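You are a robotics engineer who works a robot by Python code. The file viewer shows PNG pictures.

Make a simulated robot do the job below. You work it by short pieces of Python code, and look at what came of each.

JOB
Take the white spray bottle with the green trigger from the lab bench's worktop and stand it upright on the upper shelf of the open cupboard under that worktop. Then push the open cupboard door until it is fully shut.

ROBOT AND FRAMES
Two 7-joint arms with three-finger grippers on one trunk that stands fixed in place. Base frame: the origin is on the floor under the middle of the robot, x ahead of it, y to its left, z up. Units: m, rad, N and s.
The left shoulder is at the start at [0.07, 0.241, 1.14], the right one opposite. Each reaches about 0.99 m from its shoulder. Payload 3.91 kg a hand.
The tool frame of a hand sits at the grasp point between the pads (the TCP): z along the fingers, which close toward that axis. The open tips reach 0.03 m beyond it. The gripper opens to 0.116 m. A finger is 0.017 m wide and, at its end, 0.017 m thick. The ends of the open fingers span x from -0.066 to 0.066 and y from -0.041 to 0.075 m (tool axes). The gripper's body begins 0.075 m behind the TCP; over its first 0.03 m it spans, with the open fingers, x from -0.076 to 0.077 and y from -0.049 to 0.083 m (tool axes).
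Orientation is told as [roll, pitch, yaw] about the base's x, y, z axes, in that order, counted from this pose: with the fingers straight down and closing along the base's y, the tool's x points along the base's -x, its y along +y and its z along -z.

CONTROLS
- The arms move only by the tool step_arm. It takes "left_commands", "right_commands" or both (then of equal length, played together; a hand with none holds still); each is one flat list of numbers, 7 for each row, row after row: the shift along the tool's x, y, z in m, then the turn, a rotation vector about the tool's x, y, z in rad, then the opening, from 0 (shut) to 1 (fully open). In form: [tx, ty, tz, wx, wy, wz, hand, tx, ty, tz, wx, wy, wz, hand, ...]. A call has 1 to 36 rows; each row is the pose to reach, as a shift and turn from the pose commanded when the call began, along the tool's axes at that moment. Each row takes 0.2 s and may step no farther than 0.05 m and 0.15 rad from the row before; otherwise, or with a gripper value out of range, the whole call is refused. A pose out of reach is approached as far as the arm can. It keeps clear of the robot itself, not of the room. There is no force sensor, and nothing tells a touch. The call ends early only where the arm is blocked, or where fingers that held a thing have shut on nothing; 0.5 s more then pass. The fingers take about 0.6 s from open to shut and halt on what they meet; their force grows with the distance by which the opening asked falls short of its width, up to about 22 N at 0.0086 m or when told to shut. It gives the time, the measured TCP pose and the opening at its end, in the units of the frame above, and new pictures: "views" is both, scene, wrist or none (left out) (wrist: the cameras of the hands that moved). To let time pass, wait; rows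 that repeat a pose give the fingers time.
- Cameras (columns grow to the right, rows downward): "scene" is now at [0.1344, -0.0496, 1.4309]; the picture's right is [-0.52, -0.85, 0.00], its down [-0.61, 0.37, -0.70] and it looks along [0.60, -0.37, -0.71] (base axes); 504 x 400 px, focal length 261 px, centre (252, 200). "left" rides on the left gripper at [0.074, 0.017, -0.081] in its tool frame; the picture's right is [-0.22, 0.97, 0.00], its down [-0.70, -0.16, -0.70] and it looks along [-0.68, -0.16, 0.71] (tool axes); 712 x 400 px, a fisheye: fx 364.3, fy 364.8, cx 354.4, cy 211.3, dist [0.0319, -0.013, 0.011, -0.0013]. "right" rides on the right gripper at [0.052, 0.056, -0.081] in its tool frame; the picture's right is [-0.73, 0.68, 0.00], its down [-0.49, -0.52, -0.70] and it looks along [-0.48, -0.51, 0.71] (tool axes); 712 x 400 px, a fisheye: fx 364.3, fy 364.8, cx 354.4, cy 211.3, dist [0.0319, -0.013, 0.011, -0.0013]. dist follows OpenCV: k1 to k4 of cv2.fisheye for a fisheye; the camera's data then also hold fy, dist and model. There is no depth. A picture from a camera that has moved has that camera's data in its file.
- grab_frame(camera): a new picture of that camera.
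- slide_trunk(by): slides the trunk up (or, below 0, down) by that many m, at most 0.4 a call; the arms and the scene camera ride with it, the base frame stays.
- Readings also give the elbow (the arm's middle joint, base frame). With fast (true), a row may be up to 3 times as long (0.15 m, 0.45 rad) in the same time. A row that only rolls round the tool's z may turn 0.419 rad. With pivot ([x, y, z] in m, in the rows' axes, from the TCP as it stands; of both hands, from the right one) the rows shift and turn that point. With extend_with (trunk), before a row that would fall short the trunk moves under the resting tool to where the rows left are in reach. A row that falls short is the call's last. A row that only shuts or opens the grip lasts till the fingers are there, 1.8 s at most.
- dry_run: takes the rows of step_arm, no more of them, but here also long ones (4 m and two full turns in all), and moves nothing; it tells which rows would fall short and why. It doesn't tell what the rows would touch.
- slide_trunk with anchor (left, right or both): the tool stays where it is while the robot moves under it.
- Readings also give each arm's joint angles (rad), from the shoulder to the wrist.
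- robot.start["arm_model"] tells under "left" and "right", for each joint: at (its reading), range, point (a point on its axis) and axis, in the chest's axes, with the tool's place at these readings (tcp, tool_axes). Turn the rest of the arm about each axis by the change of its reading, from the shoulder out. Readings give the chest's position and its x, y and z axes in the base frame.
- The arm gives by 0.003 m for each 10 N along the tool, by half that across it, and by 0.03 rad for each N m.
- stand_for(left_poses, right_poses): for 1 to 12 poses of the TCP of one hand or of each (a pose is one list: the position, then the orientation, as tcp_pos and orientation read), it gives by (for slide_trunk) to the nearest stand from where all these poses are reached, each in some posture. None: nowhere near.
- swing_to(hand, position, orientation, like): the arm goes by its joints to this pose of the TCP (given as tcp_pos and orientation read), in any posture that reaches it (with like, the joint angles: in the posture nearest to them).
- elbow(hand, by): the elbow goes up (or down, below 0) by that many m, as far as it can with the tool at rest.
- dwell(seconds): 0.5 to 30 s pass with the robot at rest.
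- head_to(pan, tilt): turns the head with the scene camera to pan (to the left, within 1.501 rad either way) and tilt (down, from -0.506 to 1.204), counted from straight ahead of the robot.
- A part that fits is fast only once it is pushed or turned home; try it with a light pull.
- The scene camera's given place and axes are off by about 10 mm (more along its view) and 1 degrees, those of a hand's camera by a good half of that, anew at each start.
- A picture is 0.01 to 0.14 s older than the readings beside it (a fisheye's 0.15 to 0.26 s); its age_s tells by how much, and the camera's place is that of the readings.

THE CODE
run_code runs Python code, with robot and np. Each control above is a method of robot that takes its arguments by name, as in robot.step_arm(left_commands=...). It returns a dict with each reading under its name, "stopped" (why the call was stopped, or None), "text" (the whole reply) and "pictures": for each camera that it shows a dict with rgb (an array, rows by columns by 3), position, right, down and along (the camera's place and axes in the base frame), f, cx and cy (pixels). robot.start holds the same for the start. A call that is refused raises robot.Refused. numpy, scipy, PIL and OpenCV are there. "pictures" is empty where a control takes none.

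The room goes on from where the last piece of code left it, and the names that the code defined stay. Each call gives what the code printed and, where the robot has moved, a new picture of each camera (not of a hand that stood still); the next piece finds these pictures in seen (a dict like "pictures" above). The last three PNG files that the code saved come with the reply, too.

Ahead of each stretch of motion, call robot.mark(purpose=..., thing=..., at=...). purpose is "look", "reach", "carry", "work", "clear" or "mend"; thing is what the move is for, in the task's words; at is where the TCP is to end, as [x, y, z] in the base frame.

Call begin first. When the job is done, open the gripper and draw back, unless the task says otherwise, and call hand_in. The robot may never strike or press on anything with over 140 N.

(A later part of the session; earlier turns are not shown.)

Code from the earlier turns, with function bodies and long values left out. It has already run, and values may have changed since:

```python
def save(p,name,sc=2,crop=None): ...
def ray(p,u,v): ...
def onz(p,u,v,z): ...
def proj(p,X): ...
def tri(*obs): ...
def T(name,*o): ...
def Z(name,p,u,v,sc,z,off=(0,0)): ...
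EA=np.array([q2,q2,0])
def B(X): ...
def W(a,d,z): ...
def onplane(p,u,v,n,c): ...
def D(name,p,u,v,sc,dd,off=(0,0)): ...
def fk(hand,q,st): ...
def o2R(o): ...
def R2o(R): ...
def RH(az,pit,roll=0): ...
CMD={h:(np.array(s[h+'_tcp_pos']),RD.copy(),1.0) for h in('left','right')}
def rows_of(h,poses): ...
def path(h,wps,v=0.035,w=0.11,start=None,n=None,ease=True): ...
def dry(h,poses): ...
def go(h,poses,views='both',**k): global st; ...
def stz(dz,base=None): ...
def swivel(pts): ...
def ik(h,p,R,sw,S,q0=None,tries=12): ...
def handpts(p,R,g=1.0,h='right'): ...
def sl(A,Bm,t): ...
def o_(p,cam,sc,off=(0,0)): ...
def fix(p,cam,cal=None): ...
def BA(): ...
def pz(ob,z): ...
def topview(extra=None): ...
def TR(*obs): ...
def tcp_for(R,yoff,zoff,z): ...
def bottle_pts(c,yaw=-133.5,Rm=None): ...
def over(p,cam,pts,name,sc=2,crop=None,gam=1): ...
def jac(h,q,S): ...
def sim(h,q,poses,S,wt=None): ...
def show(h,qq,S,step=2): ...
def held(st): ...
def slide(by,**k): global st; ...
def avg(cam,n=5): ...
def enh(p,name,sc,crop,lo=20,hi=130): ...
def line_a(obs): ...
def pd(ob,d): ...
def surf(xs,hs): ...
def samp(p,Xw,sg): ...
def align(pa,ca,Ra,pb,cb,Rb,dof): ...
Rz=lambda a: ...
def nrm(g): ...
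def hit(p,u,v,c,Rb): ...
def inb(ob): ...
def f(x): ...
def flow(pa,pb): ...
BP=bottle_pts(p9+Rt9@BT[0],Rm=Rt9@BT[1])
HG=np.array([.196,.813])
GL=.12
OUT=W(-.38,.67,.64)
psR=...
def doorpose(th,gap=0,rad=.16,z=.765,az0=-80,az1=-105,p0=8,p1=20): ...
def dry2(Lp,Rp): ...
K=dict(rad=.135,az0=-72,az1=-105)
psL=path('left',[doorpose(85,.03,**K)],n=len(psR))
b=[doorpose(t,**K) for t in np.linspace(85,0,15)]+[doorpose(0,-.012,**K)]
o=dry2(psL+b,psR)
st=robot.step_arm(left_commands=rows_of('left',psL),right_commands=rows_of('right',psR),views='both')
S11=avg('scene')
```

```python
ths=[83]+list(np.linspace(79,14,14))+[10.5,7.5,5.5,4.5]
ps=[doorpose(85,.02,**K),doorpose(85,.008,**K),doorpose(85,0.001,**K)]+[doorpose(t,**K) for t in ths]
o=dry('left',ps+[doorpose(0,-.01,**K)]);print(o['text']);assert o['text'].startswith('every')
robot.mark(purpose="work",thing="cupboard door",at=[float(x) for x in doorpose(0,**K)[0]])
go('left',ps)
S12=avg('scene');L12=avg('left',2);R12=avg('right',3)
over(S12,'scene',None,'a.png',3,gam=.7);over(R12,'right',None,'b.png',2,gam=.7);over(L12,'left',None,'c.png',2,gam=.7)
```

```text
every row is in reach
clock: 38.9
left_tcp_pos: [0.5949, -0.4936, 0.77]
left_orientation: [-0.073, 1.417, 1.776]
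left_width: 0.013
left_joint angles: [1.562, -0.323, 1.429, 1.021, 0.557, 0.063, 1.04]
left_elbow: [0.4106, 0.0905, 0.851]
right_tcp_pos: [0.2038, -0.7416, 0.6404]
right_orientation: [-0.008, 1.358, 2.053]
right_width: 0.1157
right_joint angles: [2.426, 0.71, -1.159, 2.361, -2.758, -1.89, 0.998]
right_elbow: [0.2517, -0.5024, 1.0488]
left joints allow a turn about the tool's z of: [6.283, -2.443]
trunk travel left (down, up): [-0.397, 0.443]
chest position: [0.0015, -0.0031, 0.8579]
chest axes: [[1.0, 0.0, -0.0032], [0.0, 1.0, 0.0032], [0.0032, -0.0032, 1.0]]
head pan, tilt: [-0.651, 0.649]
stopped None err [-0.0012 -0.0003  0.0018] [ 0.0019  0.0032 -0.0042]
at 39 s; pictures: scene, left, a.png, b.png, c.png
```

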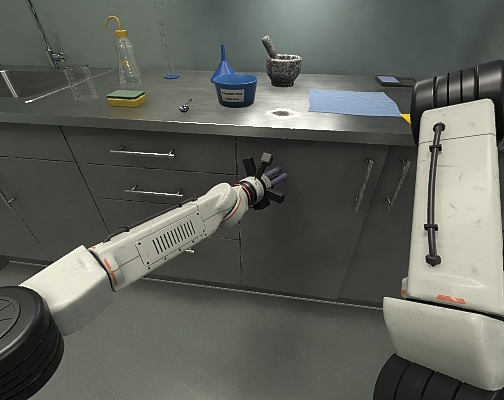

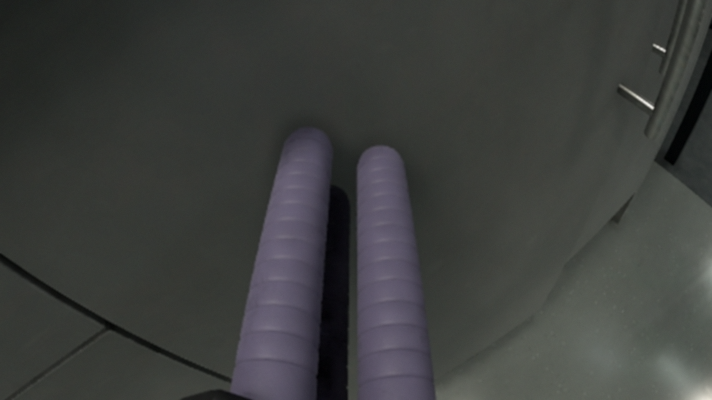

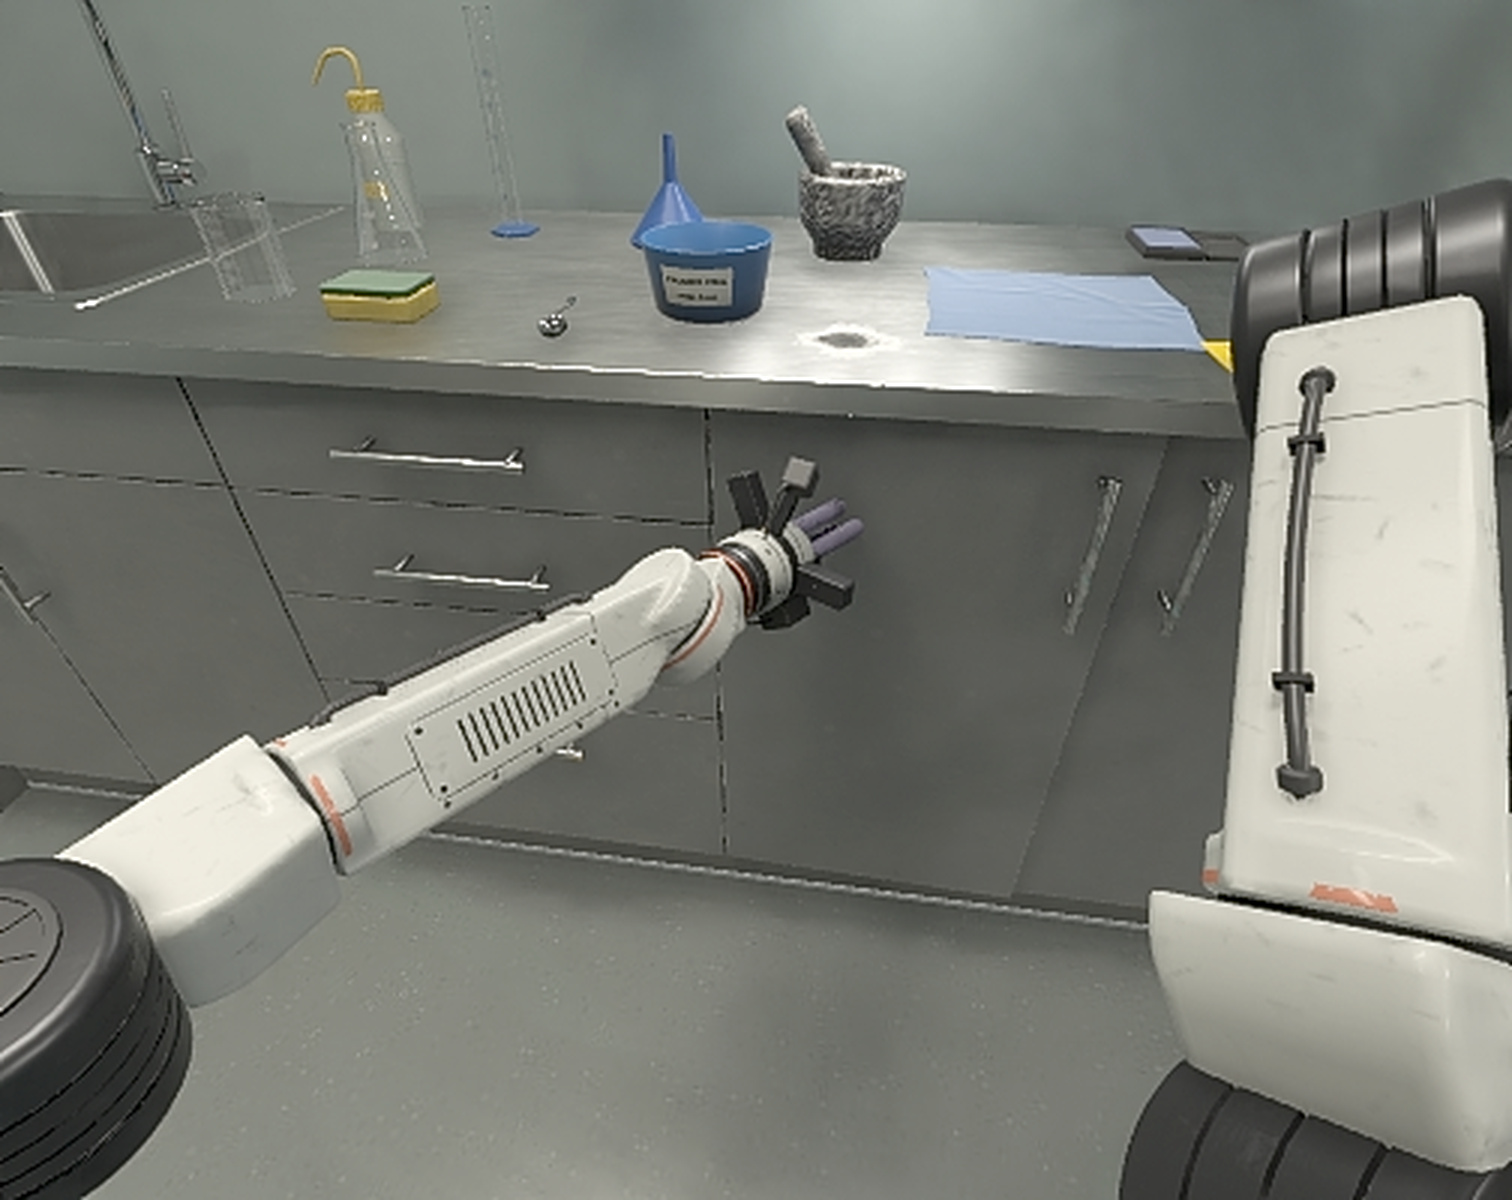

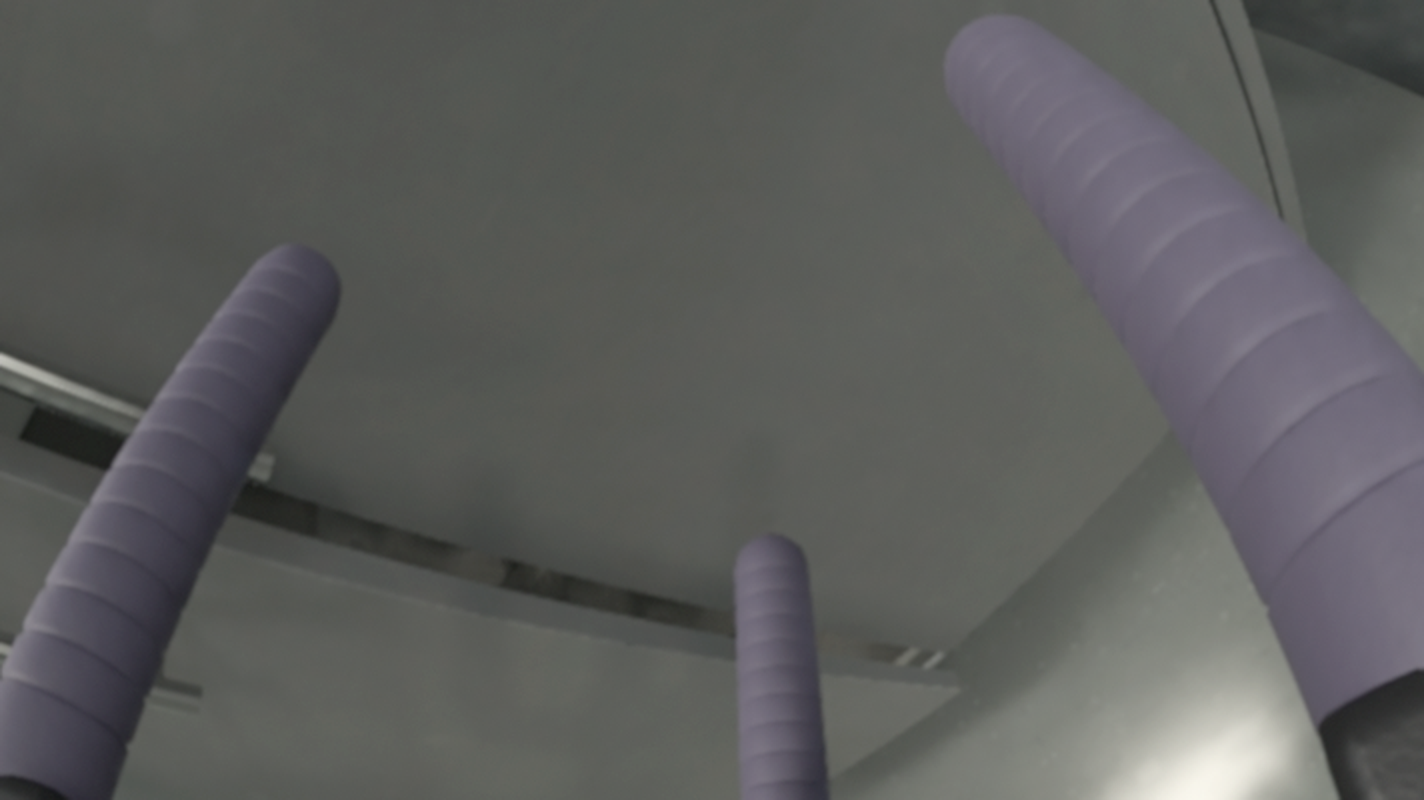

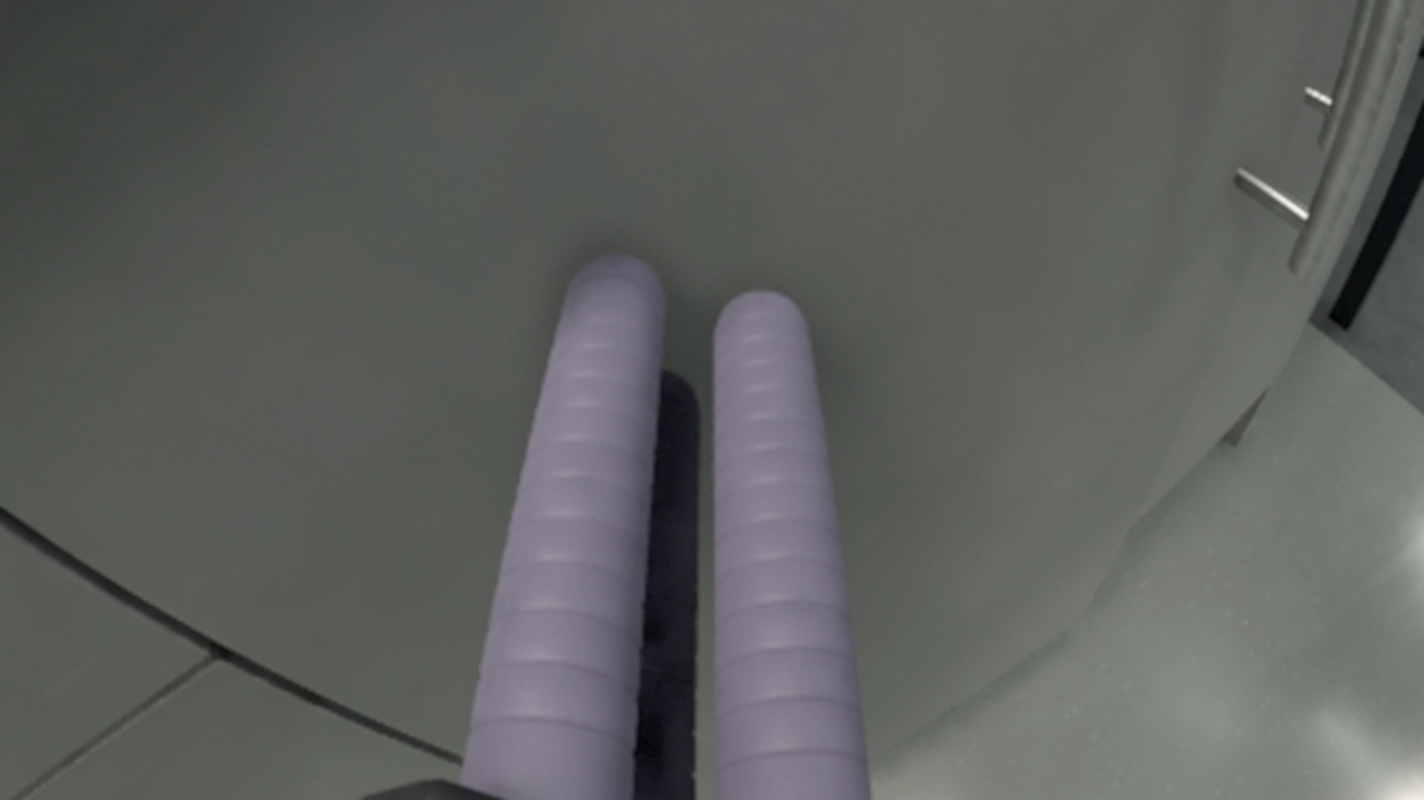

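```python
def pa(ob,a): p,c,u,v,_=ob;return B(onplane(fix(p,c),u,v,EA,a))
r12=o_(R12,'right',2)
for u,v in[(320,505),(500,557),(720,607),(950,650)]: print('shut door edge',pa(r12(u,v),-.216))
for u,v in[(300,573),(500,618),(720,656),(962,688)]: print('open door outer edge',pa(r12(u,v),-.212))
for u,v in[(320,535),(500,588),(720,634)]: print('open door inner edge',pa(r12(u,v),-.2135))
p=np.array(st['left_tcp_pos']);R=o2R(st['left_orientation']);print([B(p+R@np.array([.015*np.cos(a),.015*np.sin(a),.0215]))+[0,.0085,0] for a in np.radians([90,210,330])])
```

```text
shut door edge [-0.216   0.8157  0.6404]
shut door edge [-0.216   0.816   0.5556]
shut door edge [-0.216   0.8193  0.4148]
shut door edge [-0.216   0.8234  0.1375]
open door outer edge [-0.212   0.7809  0.6458]
open door outer edge [-0.212   0.7831  0.5593]
open door outer edge [-0.212   0.7853  0.4285]
open door outer edge [-0.212   0.7843  0.1535]
open door inner edge [-0.2135  0.8017  0.6389]
open door inner edge [-0.2135  0.7991  0.5572]
open door inner edge [-0.2135  0.8003  0.4223]
[array([0.0482, 0.7895, 0.7665]), array([0.069 , 0.7988, 0.754 ]), array([0.0668, 0.8021, 0.7796])]
at 39 s; pictures: none, as the robot has not moved
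```

```python
ps=[doorpose(3,**K),doorpose(1.5,**K),doorpose(.3,**K),doorpose(0,-.002,**K),doorpose(0,-.004,**K)]
go('left',ps)
R13=avg('right',3);over(R13,'right',None,'b.png',2,gam=.7)
```

```text
clock: 40.2
left_tcp_pos: [0.6038, -0.5041, 0.7704]
left_orientation: [-0.01, 1.428, 1.869]
left_width: 0.013
left_joint angles: [1.541, -0.368, 1.445, 0.944, 0.552, 0.066, 1.035]
left_elbow: [0.4022, 0.0769, 0.8437]
right_tcp_pos: [0.2038, -0.7416, 0.6404]
right_orientation: [-0.008, 1.358, 2.053]
right_width: 0.1157
right_joint angles: [2.426, 0.71, -1.159, 2.361, -2.758, -1.89, 0.998]
right_elbow: [0.2517, -0.5024, 1.0488]
left joints allow a turn about the tool's z of: [5.934, -1.745]
trunk travel left (down, up): [-0.397, 0.443]
chest position: [0.0015, -0.0032, 0.8579]
chest axes: [[1.0, 0.0, -0.0031], [0.0, 1.0, 0.0033], [0.0031, -0.0033, 1.0]]
head pan, tilt: [-0.651, 0.649]
stopped None err [-0.0008  0.0006  0.0024] [ 0.0034 -0.0004 -0.0061]
at 40 s; pictures: scene, left, b.png
```

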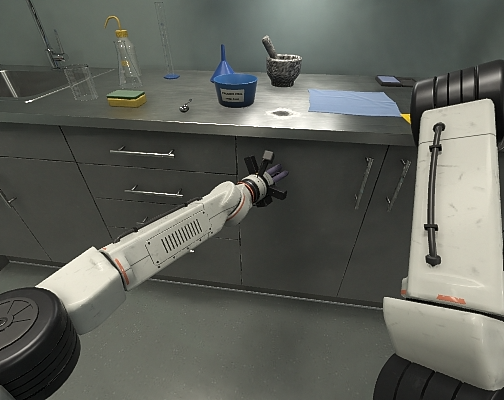

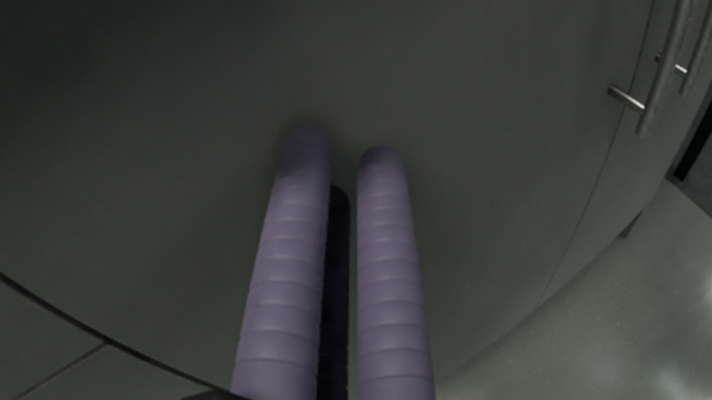

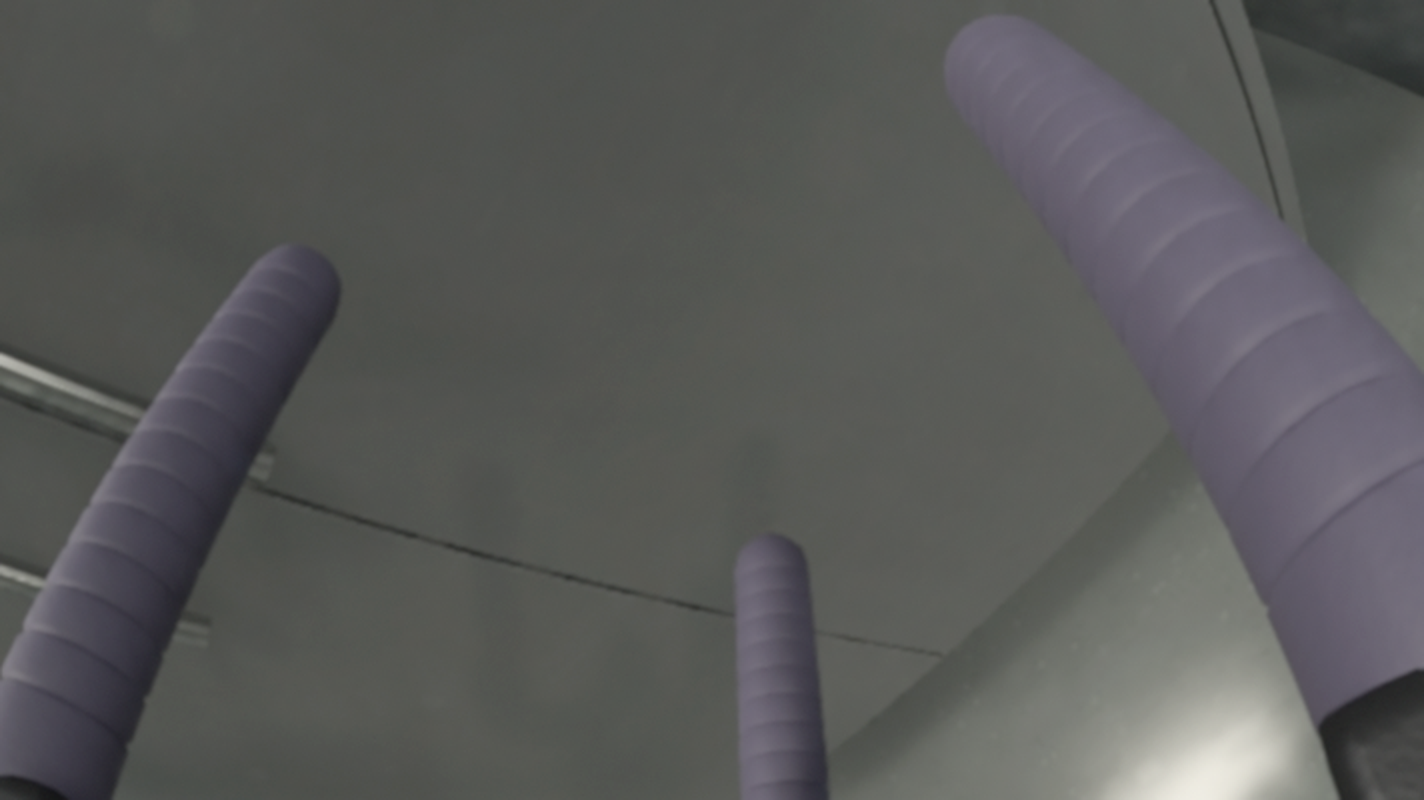

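```python
p,R,g=CMD['left']
end=p+W(.09,-.12,0)
ps=path('left',[(p+W(.012,-.03,0),R,GL),(end,R,1)])
o=dry('left',ps);print(o['text']);assert o['text'].startswith('every')
robot.mark(purpose="clear",thing="cupboard door",at=[float(x) for x in end])
go('left',ps)
R14=avg('right',3);S14=avg('scene');over(R14,'right',None,'b.png',2,gam=.7);over(S14,'scene',None,'a.png',3,gam=.7)
```

```text
every row is in reach
clock: 42.1
left_tcp_pos: [0.5819, -0.3562, 0.7691]
left_orientation: [-0.02, 1.428, 1.869]
left_width: 0.1164
left_joint angles: [1.438, 0.093, 1.58, 1.564, 0.354, 0.295, 0.948]
left_elbow: [0.436, 0.2445, 0.8109]
right_tcp_pos: [0.2038, -0.7417, 0.6403]
right_orientation: [-0.008, 1.358, 2.052]
right_width: 0.1157
right_joint angles: [2.424, 0.712, -1.159, 2.36, -2.758, -1.888, 0.998]
right_elbow: [0.2517, -0.5024, 1.0488]
left joints allow a turn about the tool's z of: [4.363, -2.967]
trunk travel left (down, up): [-0.397, 0.443]
chest position: [0.0045, -0.0018, 0.8588]
chest axes: [[1.0, 0.0, -0.0032], [0.0, 1.0, 0.0024], [0.0032, -0.0024, 1.0]]
head pan, tilt: [-0.651, 0.649]
stopped None err [-0.0015 -0.      0.0011] [ 0.0039 -0.0017  0.0038]
at 42 s; pictures: scene, left, b.png, a.png
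```

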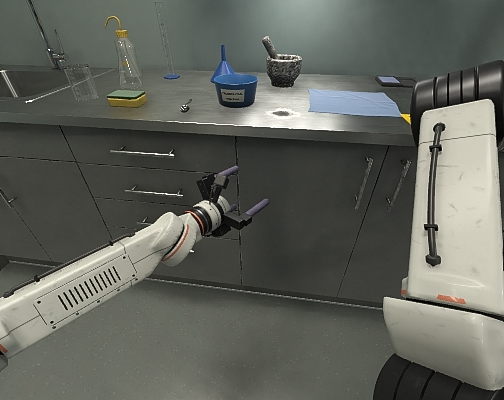

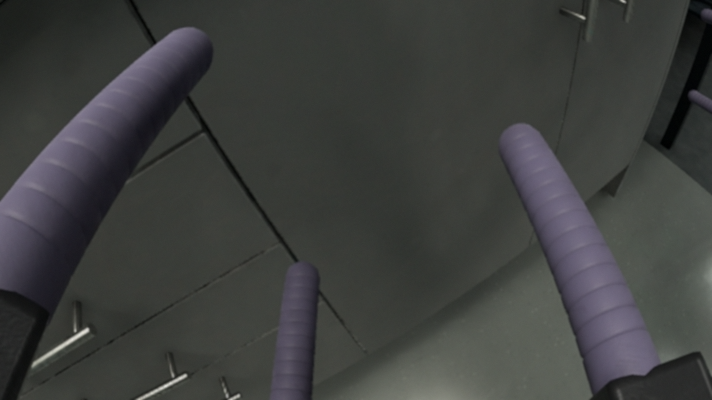

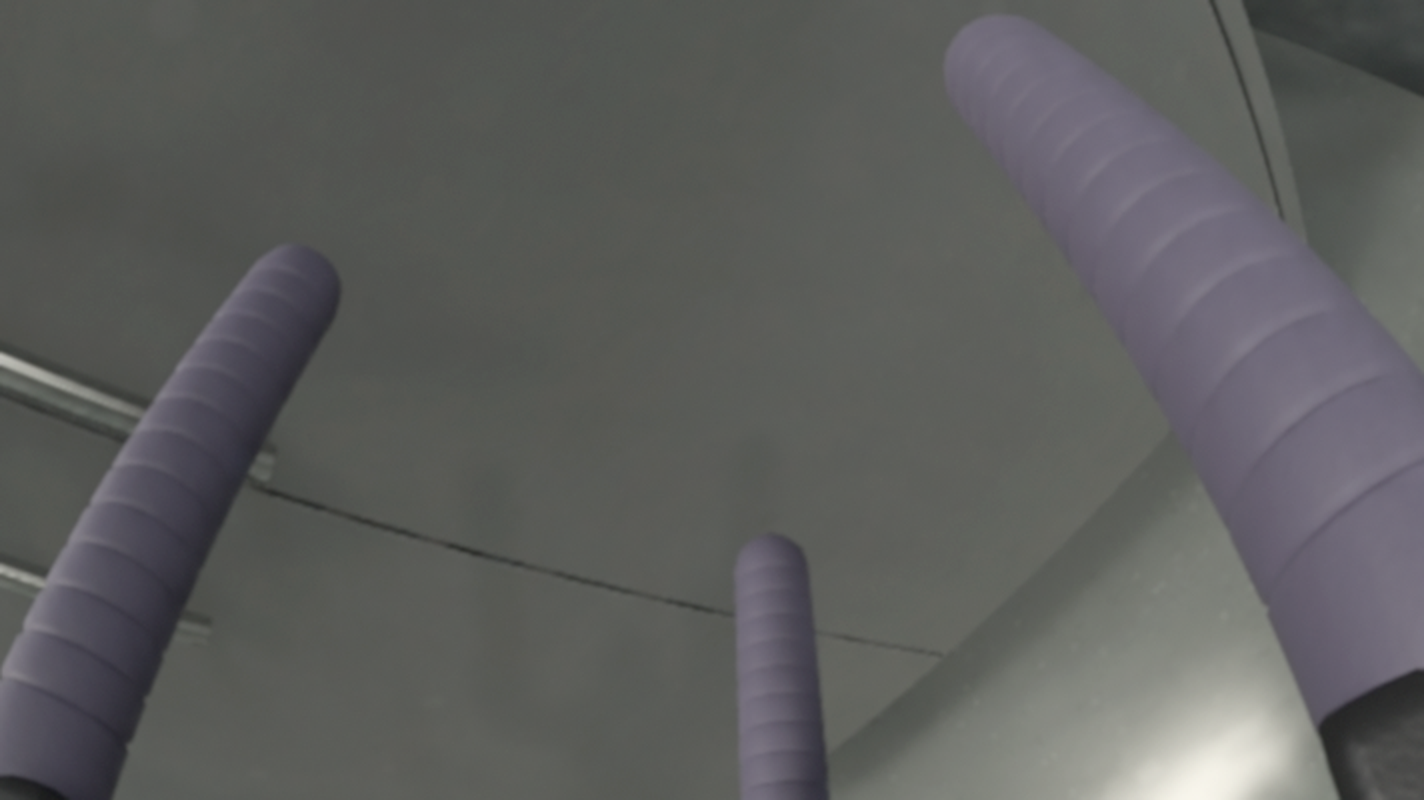

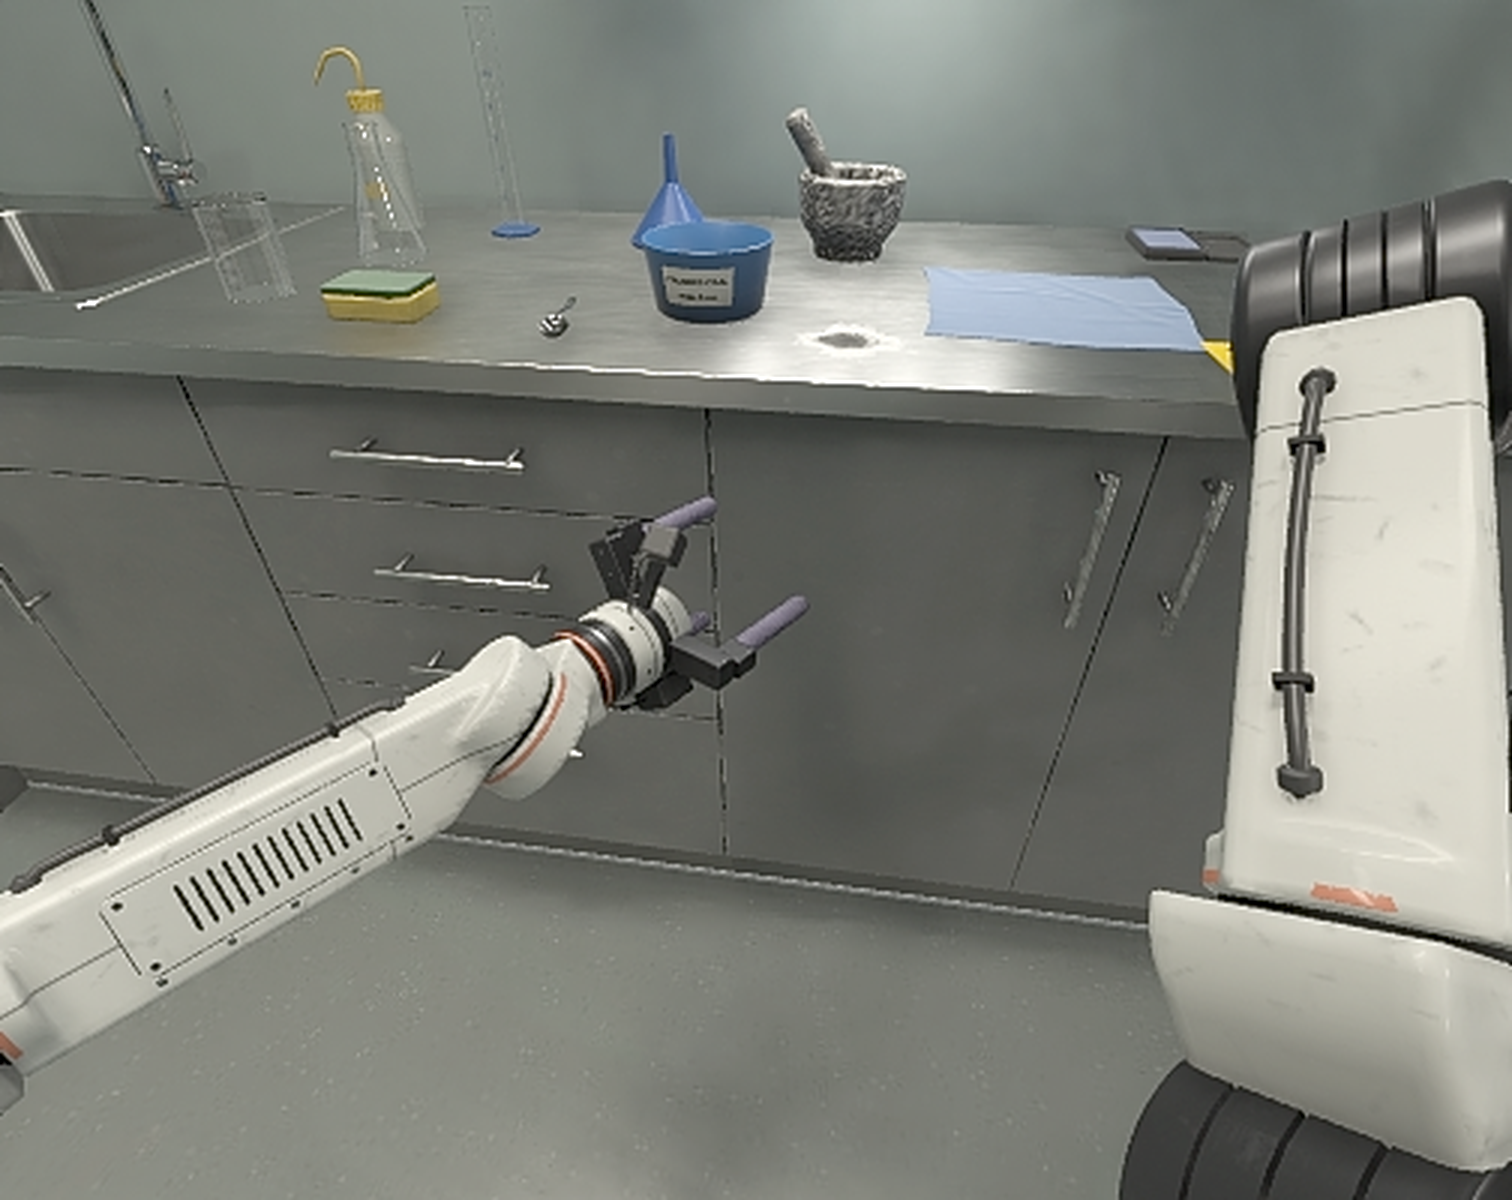

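Request:
hand_in()

```text
Handed in.
```

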